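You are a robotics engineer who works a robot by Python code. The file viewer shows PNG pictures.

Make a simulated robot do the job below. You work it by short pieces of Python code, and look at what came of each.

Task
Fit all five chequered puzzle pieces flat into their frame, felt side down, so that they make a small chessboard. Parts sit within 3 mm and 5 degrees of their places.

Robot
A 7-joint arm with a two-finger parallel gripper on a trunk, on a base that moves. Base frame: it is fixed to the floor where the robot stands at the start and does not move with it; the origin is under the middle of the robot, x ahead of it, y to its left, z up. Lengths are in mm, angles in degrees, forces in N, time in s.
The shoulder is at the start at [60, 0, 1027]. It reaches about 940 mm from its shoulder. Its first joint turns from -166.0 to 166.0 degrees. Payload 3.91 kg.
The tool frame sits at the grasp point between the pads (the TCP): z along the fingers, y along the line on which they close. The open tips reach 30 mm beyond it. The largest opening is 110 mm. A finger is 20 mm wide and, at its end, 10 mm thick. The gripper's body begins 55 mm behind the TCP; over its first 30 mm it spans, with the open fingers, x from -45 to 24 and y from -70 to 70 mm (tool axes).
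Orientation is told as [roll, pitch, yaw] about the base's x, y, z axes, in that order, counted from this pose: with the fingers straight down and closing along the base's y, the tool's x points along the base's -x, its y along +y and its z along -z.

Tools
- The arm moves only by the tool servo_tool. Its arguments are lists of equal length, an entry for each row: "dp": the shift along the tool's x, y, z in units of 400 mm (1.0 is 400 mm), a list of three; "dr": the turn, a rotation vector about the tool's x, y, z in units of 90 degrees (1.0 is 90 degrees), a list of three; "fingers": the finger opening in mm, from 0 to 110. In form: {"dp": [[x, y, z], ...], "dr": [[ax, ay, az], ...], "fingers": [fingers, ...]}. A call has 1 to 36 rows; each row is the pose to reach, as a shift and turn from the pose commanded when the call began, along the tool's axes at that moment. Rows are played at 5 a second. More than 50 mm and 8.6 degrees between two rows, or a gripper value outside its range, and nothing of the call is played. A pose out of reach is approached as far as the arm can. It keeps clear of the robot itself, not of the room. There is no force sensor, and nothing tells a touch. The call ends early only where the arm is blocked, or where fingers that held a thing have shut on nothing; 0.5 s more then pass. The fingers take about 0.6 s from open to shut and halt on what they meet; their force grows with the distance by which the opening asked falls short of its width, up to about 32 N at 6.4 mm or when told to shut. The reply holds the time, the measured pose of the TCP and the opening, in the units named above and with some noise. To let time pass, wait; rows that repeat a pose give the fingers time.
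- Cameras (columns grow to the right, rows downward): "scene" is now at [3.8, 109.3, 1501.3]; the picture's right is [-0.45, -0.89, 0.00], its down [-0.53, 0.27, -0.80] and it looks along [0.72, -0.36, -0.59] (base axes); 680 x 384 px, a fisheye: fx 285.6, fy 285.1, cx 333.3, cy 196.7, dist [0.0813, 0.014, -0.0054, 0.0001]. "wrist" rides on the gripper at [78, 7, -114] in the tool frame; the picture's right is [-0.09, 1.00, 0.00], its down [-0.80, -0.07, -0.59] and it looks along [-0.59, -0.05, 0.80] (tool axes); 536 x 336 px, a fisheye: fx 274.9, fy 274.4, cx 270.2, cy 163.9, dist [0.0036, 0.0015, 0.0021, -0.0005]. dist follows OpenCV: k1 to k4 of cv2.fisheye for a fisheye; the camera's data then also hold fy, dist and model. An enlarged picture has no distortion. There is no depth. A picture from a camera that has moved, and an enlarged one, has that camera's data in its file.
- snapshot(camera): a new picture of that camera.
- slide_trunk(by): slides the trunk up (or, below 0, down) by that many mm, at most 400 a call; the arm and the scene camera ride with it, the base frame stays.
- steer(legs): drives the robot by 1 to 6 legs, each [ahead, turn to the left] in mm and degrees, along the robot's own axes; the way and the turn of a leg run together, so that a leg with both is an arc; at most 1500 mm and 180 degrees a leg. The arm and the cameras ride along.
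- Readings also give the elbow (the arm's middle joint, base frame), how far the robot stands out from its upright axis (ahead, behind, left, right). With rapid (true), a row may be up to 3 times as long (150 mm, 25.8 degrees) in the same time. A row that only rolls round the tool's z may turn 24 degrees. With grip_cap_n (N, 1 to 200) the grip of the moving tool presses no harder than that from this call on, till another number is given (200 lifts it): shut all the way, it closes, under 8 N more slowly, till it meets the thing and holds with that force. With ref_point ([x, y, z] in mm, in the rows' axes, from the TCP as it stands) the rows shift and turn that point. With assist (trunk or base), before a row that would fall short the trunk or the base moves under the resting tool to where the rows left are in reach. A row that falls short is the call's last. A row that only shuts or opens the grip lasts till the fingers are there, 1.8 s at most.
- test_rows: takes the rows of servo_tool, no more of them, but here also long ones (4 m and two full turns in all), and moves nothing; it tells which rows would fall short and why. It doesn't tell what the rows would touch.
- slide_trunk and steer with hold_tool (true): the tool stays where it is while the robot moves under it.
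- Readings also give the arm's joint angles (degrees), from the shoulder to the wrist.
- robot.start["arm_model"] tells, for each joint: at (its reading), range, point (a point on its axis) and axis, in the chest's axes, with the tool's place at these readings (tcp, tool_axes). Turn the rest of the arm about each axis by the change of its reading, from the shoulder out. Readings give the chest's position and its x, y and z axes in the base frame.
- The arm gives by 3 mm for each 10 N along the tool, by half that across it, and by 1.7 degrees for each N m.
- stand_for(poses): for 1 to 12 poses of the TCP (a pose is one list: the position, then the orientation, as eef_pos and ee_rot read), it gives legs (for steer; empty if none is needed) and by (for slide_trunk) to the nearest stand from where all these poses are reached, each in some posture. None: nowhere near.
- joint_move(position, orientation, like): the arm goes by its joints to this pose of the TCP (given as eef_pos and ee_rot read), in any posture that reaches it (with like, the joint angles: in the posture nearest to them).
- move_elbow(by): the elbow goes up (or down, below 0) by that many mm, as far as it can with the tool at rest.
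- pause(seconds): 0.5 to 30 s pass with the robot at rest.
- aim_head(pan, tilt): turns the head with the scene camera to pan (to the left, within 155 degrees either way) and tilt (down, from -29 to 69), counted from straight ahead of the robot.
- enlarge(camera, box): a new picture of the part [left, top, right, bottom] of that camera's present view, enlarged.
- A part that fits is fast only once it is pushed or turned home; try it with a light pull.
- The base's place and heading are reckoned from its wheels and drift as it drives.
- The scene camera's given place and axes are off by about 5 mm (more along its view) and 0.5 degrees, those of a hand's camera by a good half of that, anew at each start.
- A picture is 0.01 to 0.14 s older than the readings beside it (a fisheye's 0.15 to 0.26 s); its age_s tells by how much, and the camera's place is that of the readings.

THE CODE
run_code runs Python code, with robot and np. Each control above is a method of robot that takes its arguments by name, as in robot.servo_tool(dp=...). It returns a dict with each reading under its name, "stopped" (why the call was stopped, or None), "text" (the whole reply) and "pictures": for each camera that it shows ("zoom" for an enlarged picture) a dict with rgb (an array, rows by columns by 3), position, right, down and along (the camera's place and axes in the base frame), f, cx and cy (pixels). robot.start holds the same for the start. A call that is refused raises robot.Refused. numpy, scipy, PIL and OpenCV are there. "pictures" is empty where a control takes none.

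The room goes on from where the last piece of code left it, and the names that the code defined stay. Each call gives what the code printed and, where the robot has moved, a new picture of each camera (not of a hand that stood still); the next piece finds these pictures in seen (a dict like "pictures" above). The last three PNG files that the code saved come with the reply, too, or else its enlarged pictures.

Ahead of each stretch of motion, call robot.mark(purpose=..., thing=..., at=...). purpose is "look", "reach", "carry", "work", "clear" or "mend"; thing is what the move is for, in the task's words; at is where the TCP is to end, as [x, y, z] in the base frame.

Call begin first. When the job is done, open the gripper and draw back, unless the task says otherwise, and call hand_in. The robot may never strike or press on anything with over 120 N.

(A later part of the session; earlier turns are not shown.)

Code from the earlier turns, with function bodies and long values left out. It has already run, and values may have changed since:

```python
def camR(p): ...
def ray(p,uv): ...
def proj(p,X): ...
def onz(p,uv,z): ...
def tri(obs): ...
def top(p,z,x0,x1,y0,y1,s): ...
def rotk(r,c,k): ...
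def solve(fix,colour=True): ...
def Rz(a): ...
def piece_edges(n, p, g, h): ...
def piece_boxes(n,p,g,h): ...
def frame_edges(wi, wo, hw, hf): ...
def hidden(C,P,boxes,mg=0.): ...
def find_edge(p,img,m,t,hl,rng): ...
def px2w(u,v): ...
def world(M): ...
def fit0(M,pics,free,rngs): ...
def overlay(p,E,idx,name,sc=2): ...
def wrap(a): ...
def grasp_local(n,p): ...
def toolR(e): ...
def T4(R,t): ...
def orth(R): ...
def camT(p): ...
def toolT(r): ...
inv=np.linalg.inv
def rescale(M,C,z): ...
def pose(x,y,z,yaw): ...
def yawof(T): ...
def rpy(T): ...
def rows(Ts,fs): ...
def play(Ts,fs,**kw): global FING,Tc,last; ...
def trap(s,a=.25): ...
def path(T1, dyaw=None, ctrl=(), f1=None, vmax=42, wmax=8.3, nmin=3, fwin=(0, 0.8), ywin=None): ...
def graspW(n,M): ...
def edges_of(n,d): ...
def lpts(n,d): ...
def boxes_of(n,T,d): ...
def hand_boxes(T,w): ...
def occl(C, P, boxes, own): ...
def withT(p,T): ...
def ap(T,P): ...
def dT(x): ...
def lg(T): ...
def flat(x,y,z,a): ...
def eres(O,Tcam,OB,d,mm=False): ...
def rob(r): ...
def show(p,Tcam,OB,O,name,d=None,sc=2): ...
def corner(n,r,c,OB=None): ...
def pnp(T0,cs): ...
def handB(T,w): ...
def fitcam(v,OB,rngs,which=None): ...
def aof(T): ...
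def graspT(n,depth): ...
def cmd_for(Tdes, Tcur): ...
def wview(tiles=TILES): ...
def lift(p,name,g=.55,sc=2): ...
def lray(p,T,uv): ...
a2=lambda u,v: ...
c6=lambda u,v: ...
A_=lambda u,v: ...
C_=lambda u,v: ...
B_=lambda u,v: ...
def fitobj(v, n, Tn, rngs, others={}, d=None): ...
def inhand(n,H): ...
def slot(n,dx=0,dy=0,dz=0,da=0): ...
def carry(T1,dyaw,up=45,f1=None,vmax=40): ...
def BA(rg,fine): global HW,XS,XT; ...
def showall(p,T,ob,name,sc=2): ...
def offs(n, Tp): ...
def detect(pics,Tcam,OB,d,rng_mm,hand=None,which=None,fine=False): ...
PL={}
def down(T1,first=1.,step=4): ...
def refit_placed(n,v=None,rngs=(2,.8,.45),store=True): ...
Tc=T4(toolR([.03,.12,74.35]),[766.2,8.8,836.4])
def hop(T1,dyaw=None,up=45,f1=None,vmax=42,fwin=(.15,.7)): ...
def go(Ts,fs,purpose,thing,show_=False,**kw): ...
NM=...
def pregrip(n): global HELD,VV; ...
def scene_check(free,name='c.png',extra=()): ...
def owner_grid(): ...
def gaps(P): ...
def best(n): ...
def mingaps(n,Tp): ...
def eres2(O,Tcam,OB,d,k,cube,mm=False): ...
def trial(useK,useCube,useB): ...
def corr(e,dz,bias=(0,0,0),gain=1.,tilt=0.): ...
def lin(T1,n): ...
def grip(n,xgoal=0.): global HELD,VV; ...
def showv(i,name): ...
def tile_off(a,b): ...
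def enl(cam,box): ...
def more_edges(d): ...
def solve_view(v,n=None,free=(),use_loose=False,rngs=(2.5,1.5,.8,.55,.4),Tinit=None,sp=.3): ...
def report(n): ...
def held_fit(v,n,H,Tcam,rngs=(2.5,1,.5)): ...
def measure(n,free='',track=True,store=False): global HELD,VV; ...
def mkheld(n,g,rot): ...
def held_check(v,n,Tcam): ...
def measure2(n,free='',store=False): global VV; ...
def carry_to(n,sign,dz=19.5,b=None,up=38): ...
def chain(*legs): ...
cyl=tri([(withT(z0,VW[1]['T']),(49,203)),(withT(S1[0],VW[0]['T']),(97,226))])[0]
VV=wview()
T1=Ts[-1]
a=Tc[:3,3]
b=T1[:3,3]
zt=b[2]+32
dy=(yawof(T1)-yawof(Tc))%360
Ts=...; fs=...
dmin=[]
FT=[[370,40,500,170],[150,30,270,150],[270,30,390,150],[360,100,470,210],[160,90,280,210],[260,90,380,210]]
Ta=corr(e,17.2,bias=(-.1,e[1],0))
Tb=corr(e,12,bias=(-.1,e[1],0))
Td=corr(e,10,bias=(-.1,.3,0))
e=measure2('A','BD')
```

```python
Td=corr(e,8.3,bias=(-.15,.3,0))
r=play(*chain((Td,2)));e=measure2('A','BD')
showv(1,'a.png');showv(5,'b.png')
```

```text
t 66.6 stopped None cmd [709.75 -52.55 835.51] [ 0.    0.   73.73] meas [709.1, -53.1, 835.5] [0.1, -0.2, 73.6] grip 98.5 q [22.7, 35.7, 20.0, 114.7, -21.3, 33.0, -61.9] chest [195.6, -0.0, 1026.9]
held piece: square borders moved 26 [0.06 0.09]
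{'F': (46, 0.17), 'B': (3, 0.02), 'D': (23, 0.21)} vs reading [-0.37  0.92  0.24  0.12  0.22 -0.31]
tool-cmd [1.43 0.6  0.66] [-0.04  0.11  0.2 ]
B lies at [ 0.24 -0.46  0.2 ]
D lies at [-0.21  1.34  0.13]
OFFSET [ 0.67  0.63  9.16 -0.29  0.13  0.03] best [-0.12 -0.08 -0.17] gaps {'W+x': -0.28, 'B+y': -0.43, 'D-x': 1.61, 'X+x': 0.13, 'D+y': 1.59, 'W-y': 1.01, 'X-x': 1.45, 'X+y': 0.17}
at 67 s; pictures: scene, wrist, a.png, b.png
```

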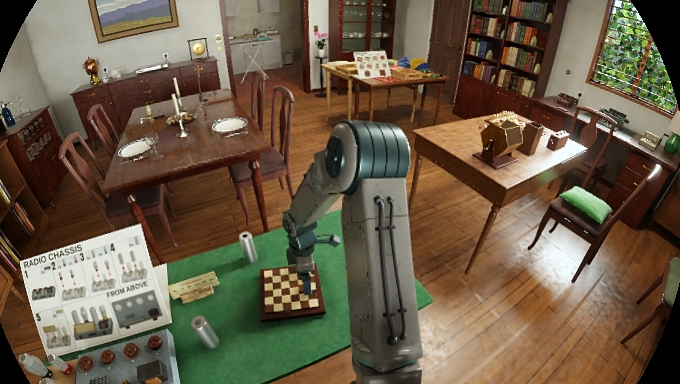

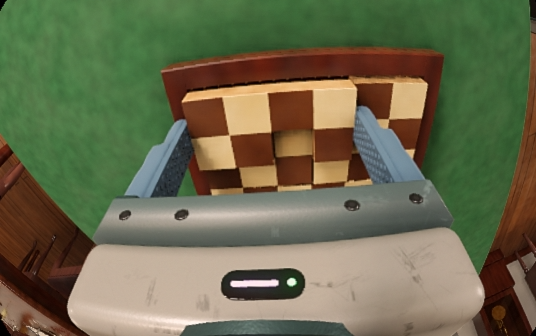

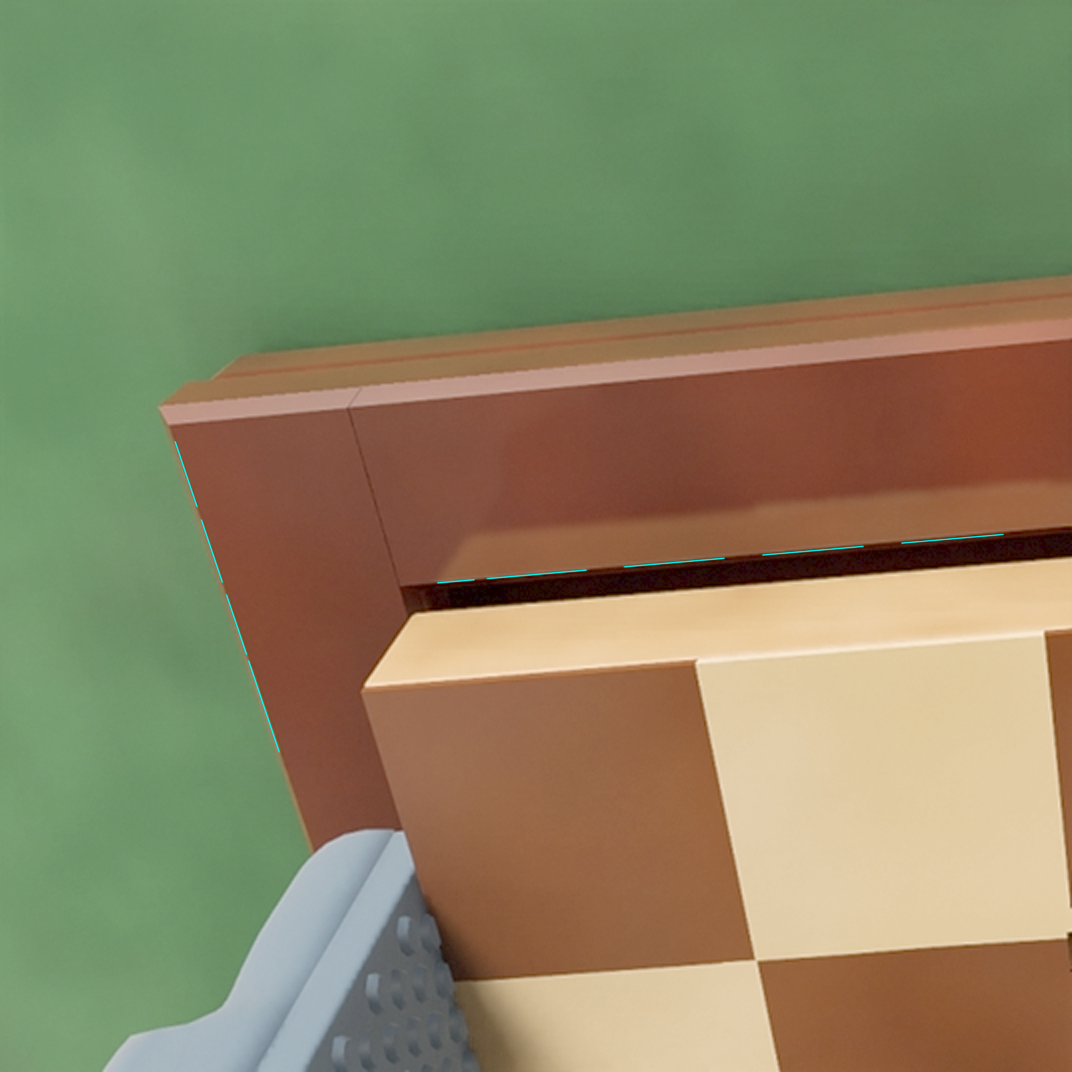

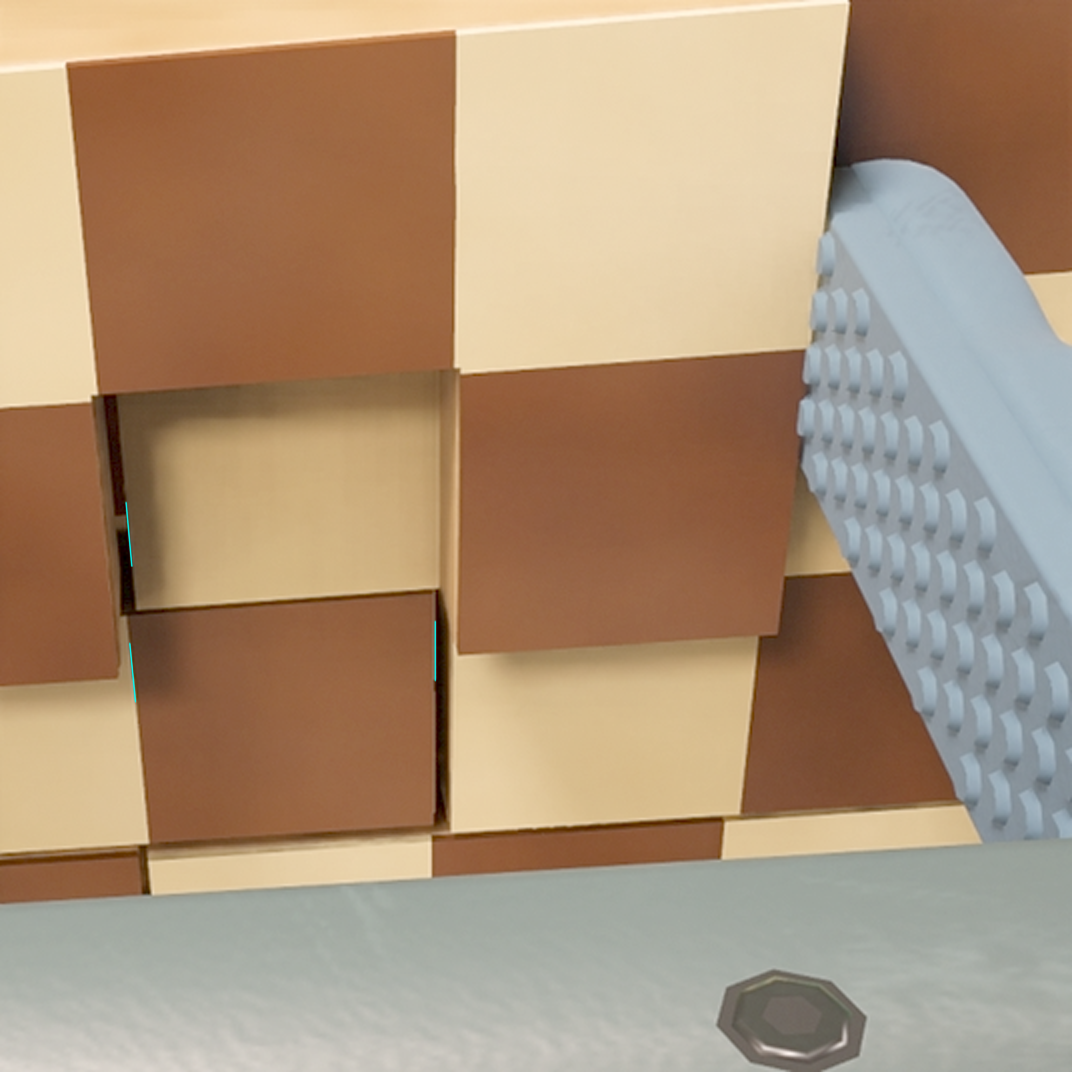

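```python
Td=corr(e,8.6,bias=(-.05,.05,0))
r=play(*chain((Td,2)));e=measure2('A','BD')
showv(1,'a.png');showv(5,'b.png')
```

```text
t 67.1 stopped None cmd [708.9  -52.91 834.95] [ 0.    0.   73.71] meas [708.9, -53.5, 835.4] [0.0, -0.1, 73.6] grip 98.5 q [22.8, 35.8, 20.0, 114.7, -21.2, 33.1, -62.0] chest [195.7, -0.0, 1026.9]
held piece: square borders moved 26 [0.06 0.09]
{'F': (47, 0.18), 'B': (1, 0.0), 'D': (21, 0.06)} vs reading [ 1.22  0.43  0.56  0.08  0.07 -0.35]
tool-cmd [0.96 0.97 0.56] [-0.08  0.04  0.06]
B lies at [ 0.14 -0.46  0.13]
D lies at [-0.28  0.83 -0.16]
OFFSET [-0.59  0.3   8.5  -0.22  0.09 -0.13] best [-0.15 -0.07 -0.19] gaps {'W+x': 0.94, 'B+y': -0.05, 'D-x': 0.51, 'X+x': 1.33, 'D+y': 1.13, 'W-y': 0.59, 'X-x': 0.21, 'X+y': 0.44}
at 67 s; pictures: scene, wrist, a.png, b.png
```

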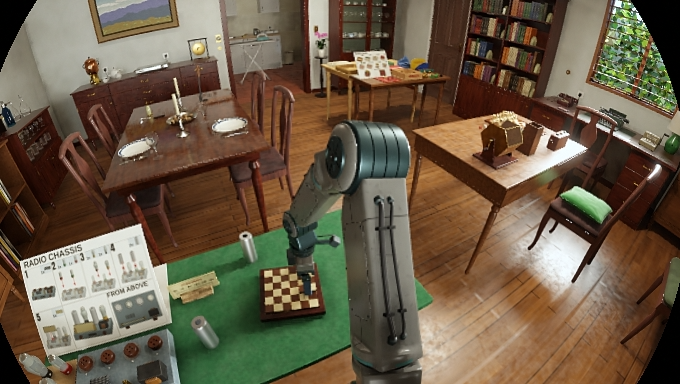

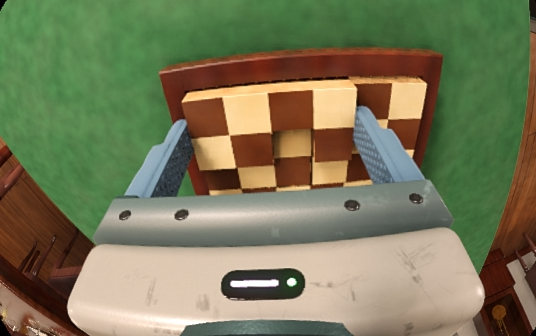

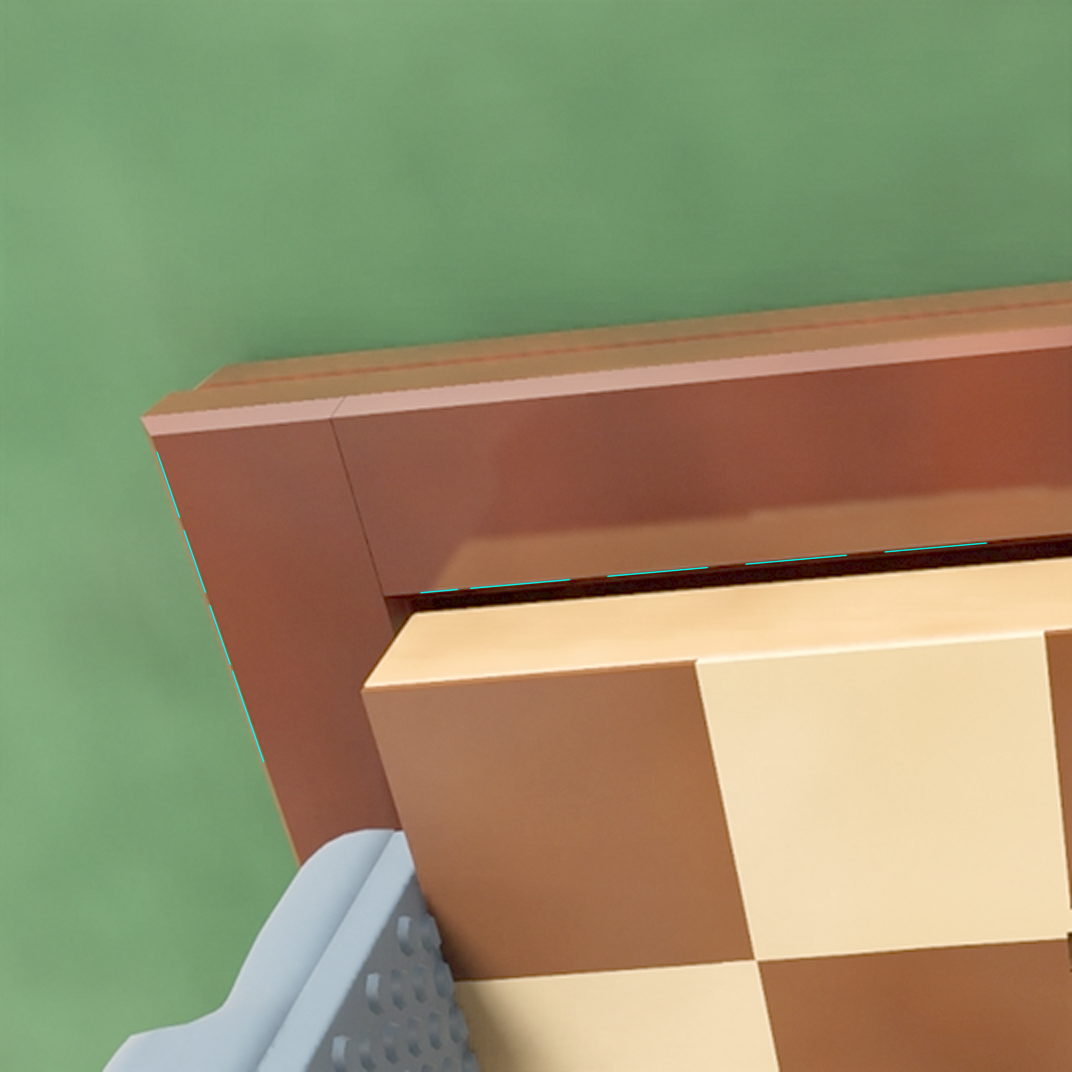

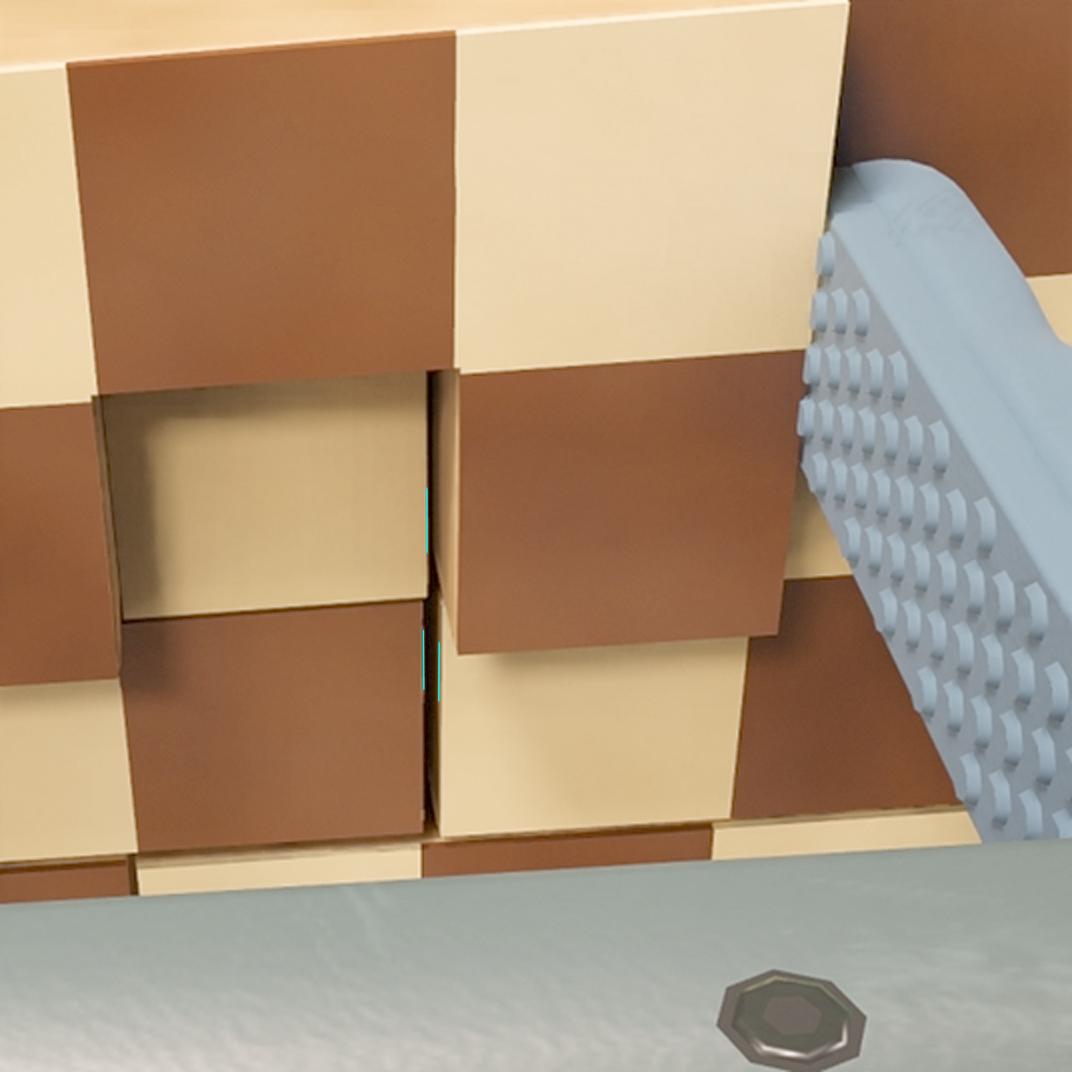

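```python
robot.mark(purpose='clear',thing=NM['A'],at=Tc[:3,3].tolist())
r=play([Tc],[110])
PL['A']=slot('A',-.5,.3,0,-.1)
Ti=VV['T'];VV=wview(FT);solve_view(VV,None,free='ABD',Tinit=Ti,rngs=(1.2,.8,.55,.4))
refit_placed('A',rngs=(.8,.5),store=False)
lift(enl('wrist',[165,20,445,260]),'a.png',g=.8)
lift(enl('scene',[252,250,332,330]),'c.png',g=.75)
```

```text
t 67.7 stopped None cmd [708.9  -52.91 834.95] [ 0.    0.   73.71] meas [709.3, -53.4, 835.6] [0.3, -0.1, 73.4] grip 109.9 q [22.9, 35.9, 20.0, 114.5, -21.1, 33.3, -62.1] chest [195.6, 0.1, 1026.9]
{'F': (45, 0.09), 'A': (61, 0.11), 'B': (4, 0.04), 'D': (25, 0.17)} vs reading [ 0.6   1.23  0.64 -0.11 -0.05 -0.08]
tool-cmd [ 0.71 -0.27  0.41] [ 0.08 -0.07 -0.3 ]
A lies at [-0.17 -0.04 -0.  ]
B lies at [ 0.26 -0.46  0.22]
D lies at [-0.49  0.64  0.03]
A 56 res 0.061
A lies at [-0.2  -0.21  0.43  1.57  0.35  0.2 ]
at 68 s; pictures: scene, wrist, a.png, c.png
```

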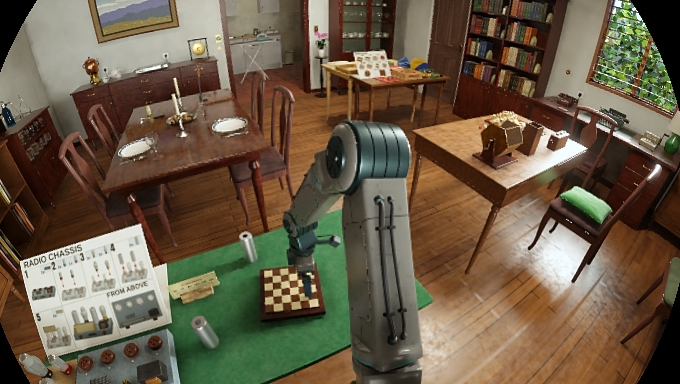

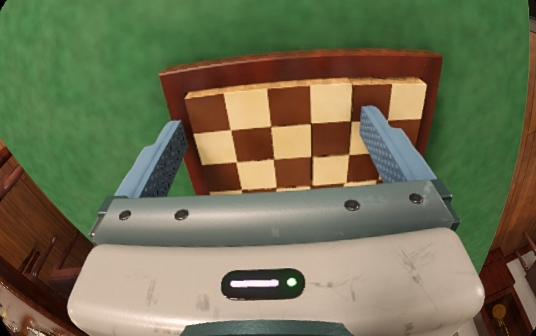

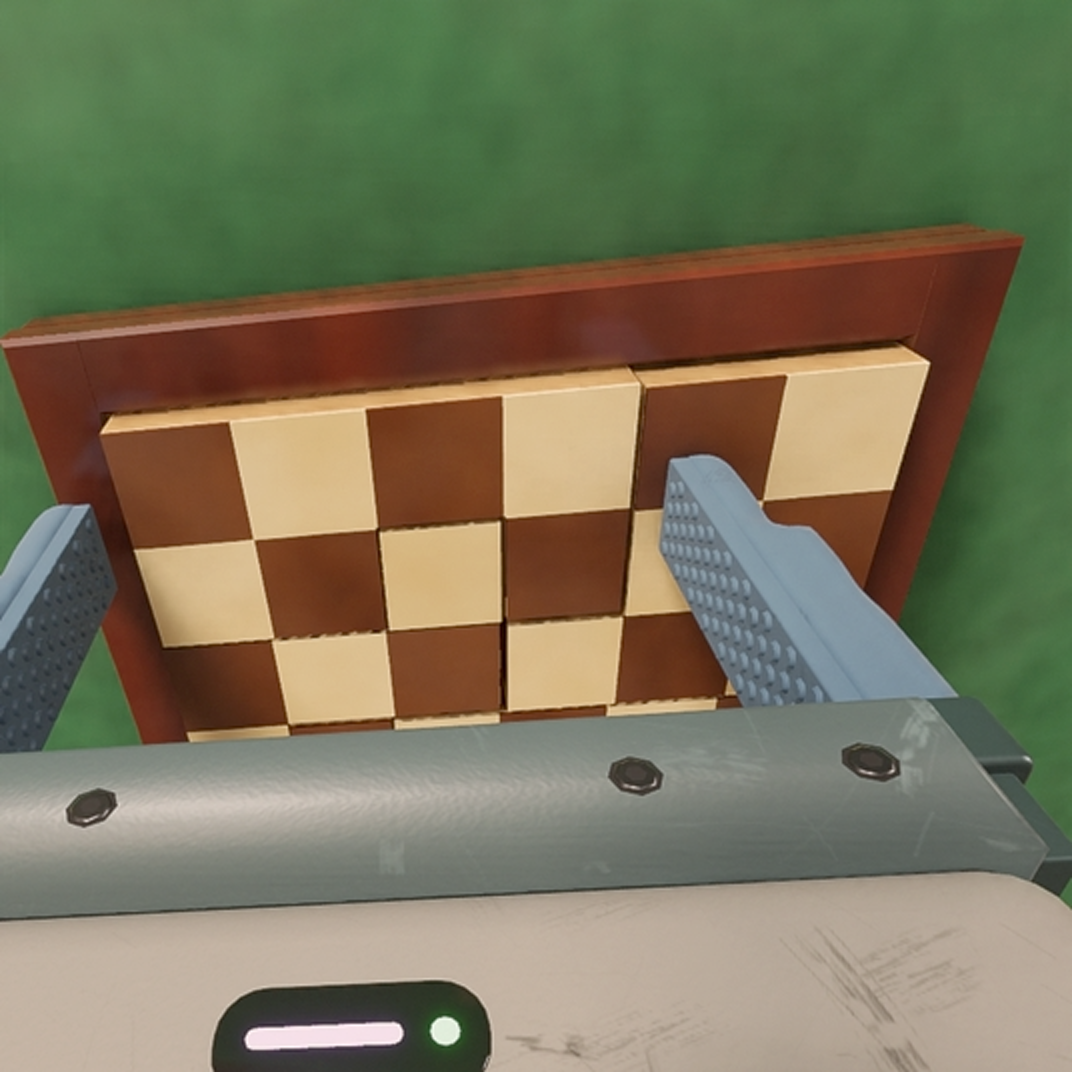

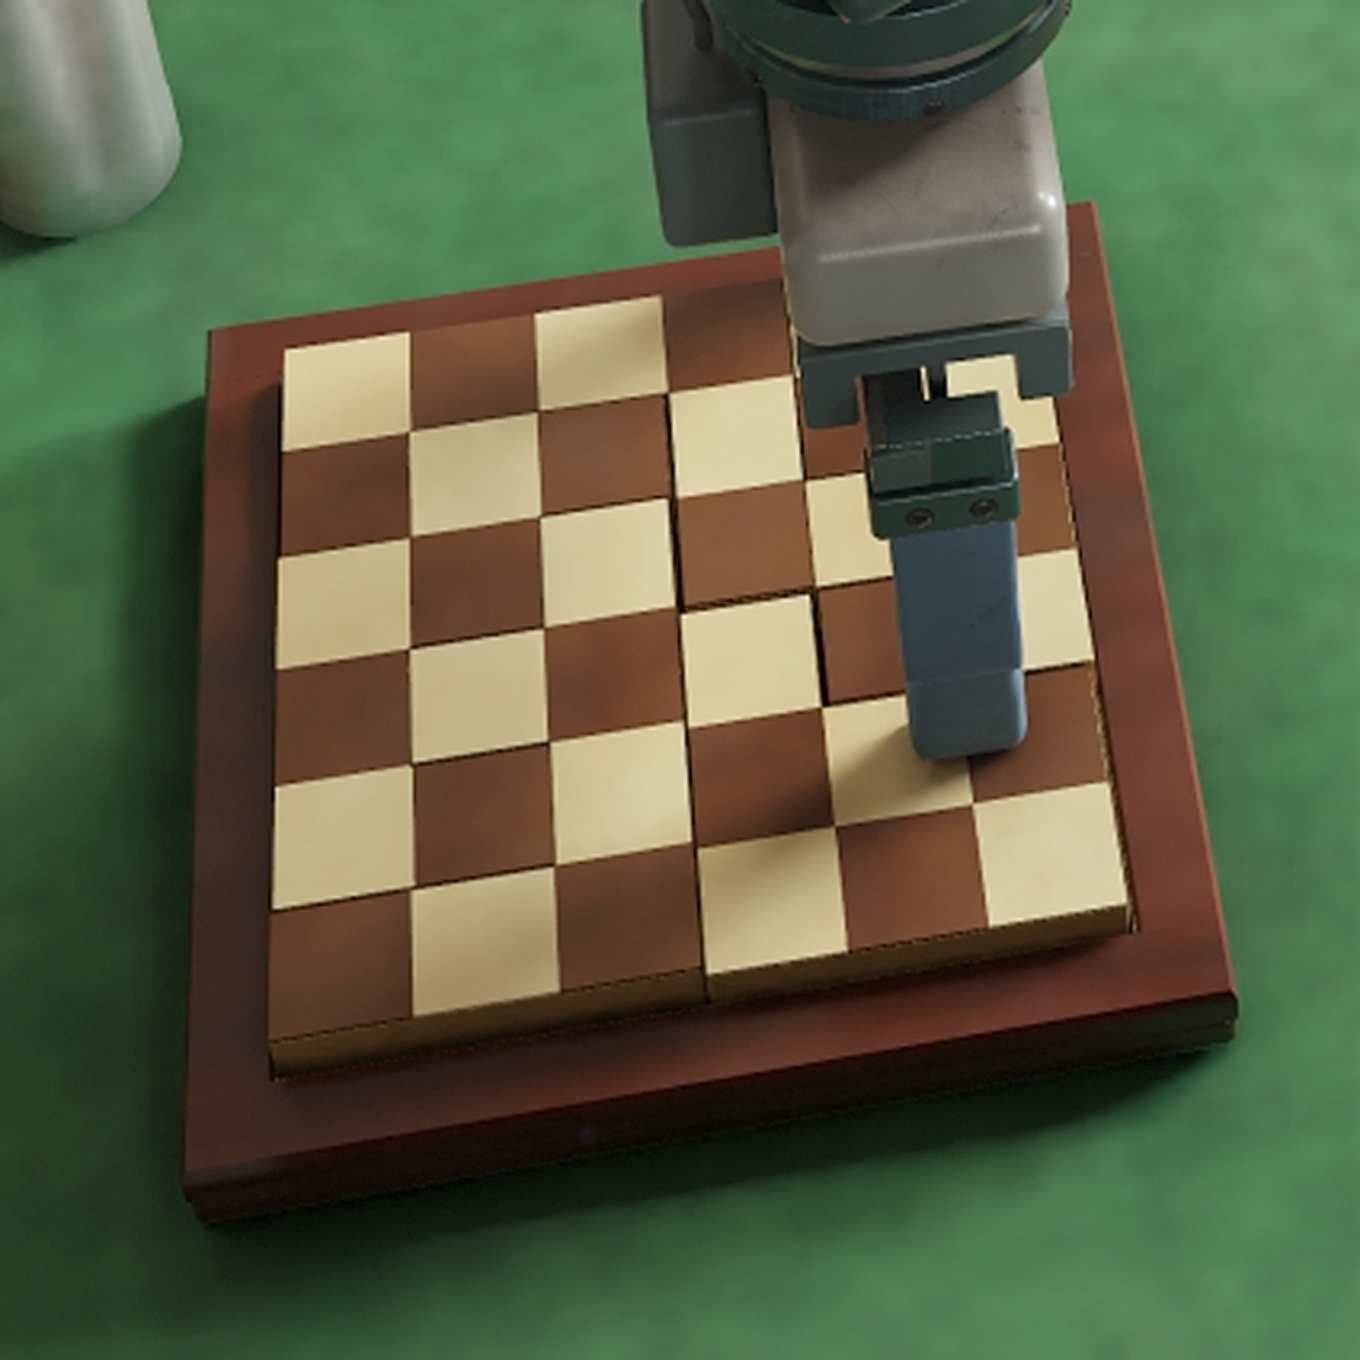

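```python
T1=pose(Tc[0,3]-10,Tc[1,3]-45,Tc[2,3]+150,yawof(Tc))
r=go(*path(T1,ctrl=[(Tc[:3,3]+[0,0,90],0)],vmax=36),'clear','finished chessboard')
VV=wview([[200,80,340,220],[260,80,400,220],[190,60,410,240]])
solve_view(VV,None,free='ABCDE',sp=1.)
for m in 'ABCDE': refit_placed(m,rngs=(.6,.5),store=False)
pl=scene_check('ABCDE')
lift(VV['pics'][2],'a.png',g=.8)
```

```text
t 69.8 stopped None cmd [698.9  -97.91 984.95] [ 0.    0.   73.71] meas [699.8, -99.8, 984.3] [0.1, -0.1, 73.6] grip 110.0 q [34.5, 20.2, 26.5, 109.6, -10.9, 52.8, -76.4] chest [195.6, -0.0, 1026.9]
{'A': (68, 0.14), 'B': (49, 0.09), 'C': (52, 0.08), 'E': (31, 0.11), 'F': (104, 0.29), 'D': (65, 0.14)} vs reading [ 1.49 -0.52 -0.51  0.03 -0.05 -0.07]
tool-cmd [-0.2  -1.06 -0.73] [ 0.01  0.03 -0.15]
A lies at [-0.26 -0.19 -0.01]
B lies at [ 0.42 -0.38 -0.11]
C lies at [ 1.08  0.7  -0.02]
D lies at [-0.62  0.78 -0.07]
E lies at [0.97 0.14 0.05]
A 77 res 0.077
A lies at [-0.27 -0.37  0.62  2.81  0.96  0.34]
B 50 res 0.038
B lies at [ 0.38 -0.63  0.34 -0.2   0.08 -0.08]
C 52 res 0.037
C lies at [ 1.1   0.64  0.11  0.36 -0.09 -0.05]
D 78 res 0.064
D lies at [-0.54  0.64  0.39  0.46  0.36 -0.1 ]
E 32 res 0.037
E lies at [ 0.89  1.69 -1.99  0.9   0.42  0.43]
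scene {'A': (26, 0.08), 'B': (28, 0.04), 'C': (14, 0.02), 'E': (18, 0.05), 'F': (59, 0.03), 'D': (27, 0.02)} frame shift [-0.32 -0.11 -0.08 -0.01  0.   -0.04]
A lies at [-0.41 -0.22  0.    0.    0.   -0.05]
B lies at [ 0.25 -0.11  0.    0.    0.   -0.07]
C lies at [ 0.88  1.11  0.    0.    0.   -0.03]
D lies at [-0.77  0.93  0.    0.    0.   -0.  ]
E lies at [ 0.8   0.56  0.    0.    0.   -0.11]
at 70 s; pictures: scene, wrist, c.png, a.png
```

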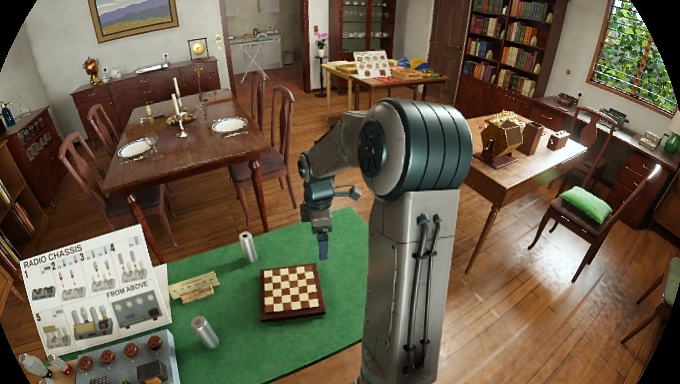

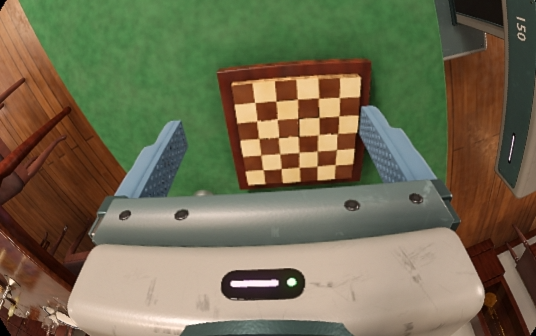

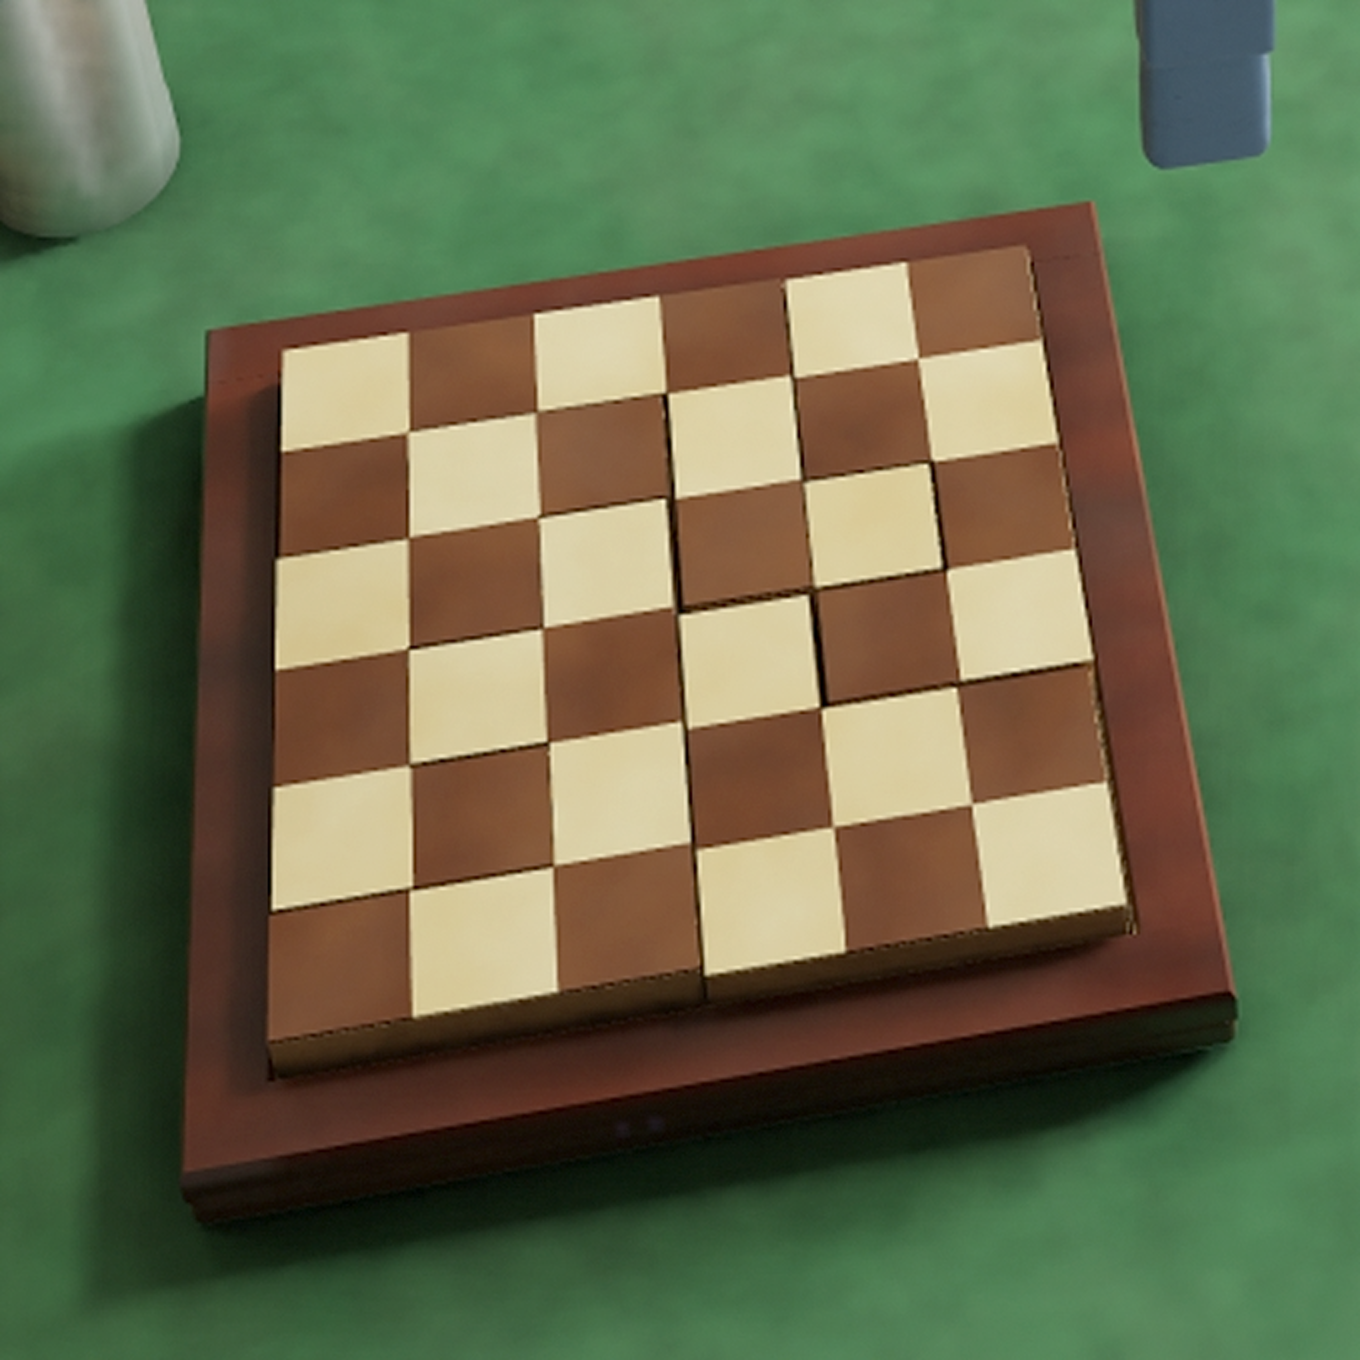

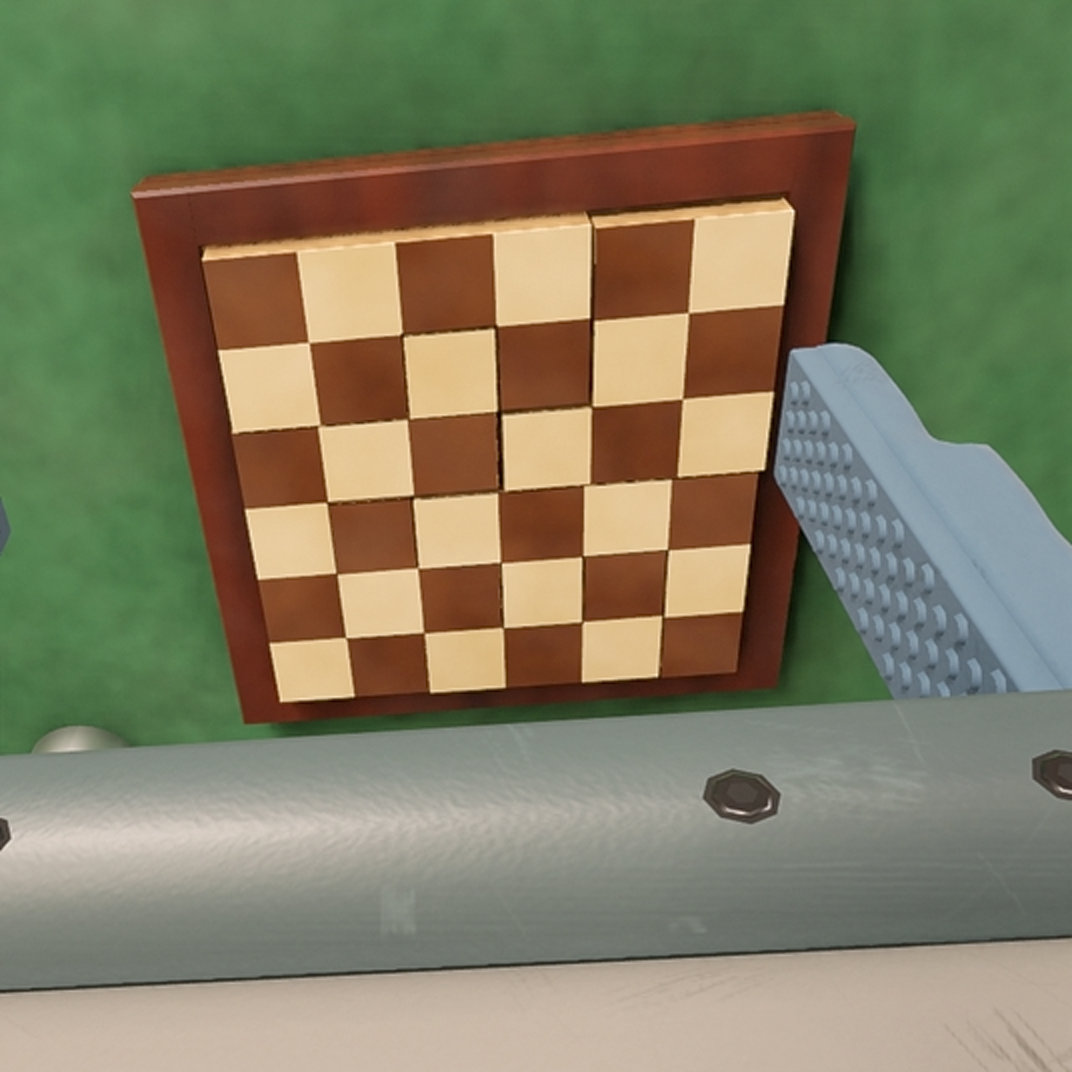

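Request:
hand_in()

```text
Handed in.
```

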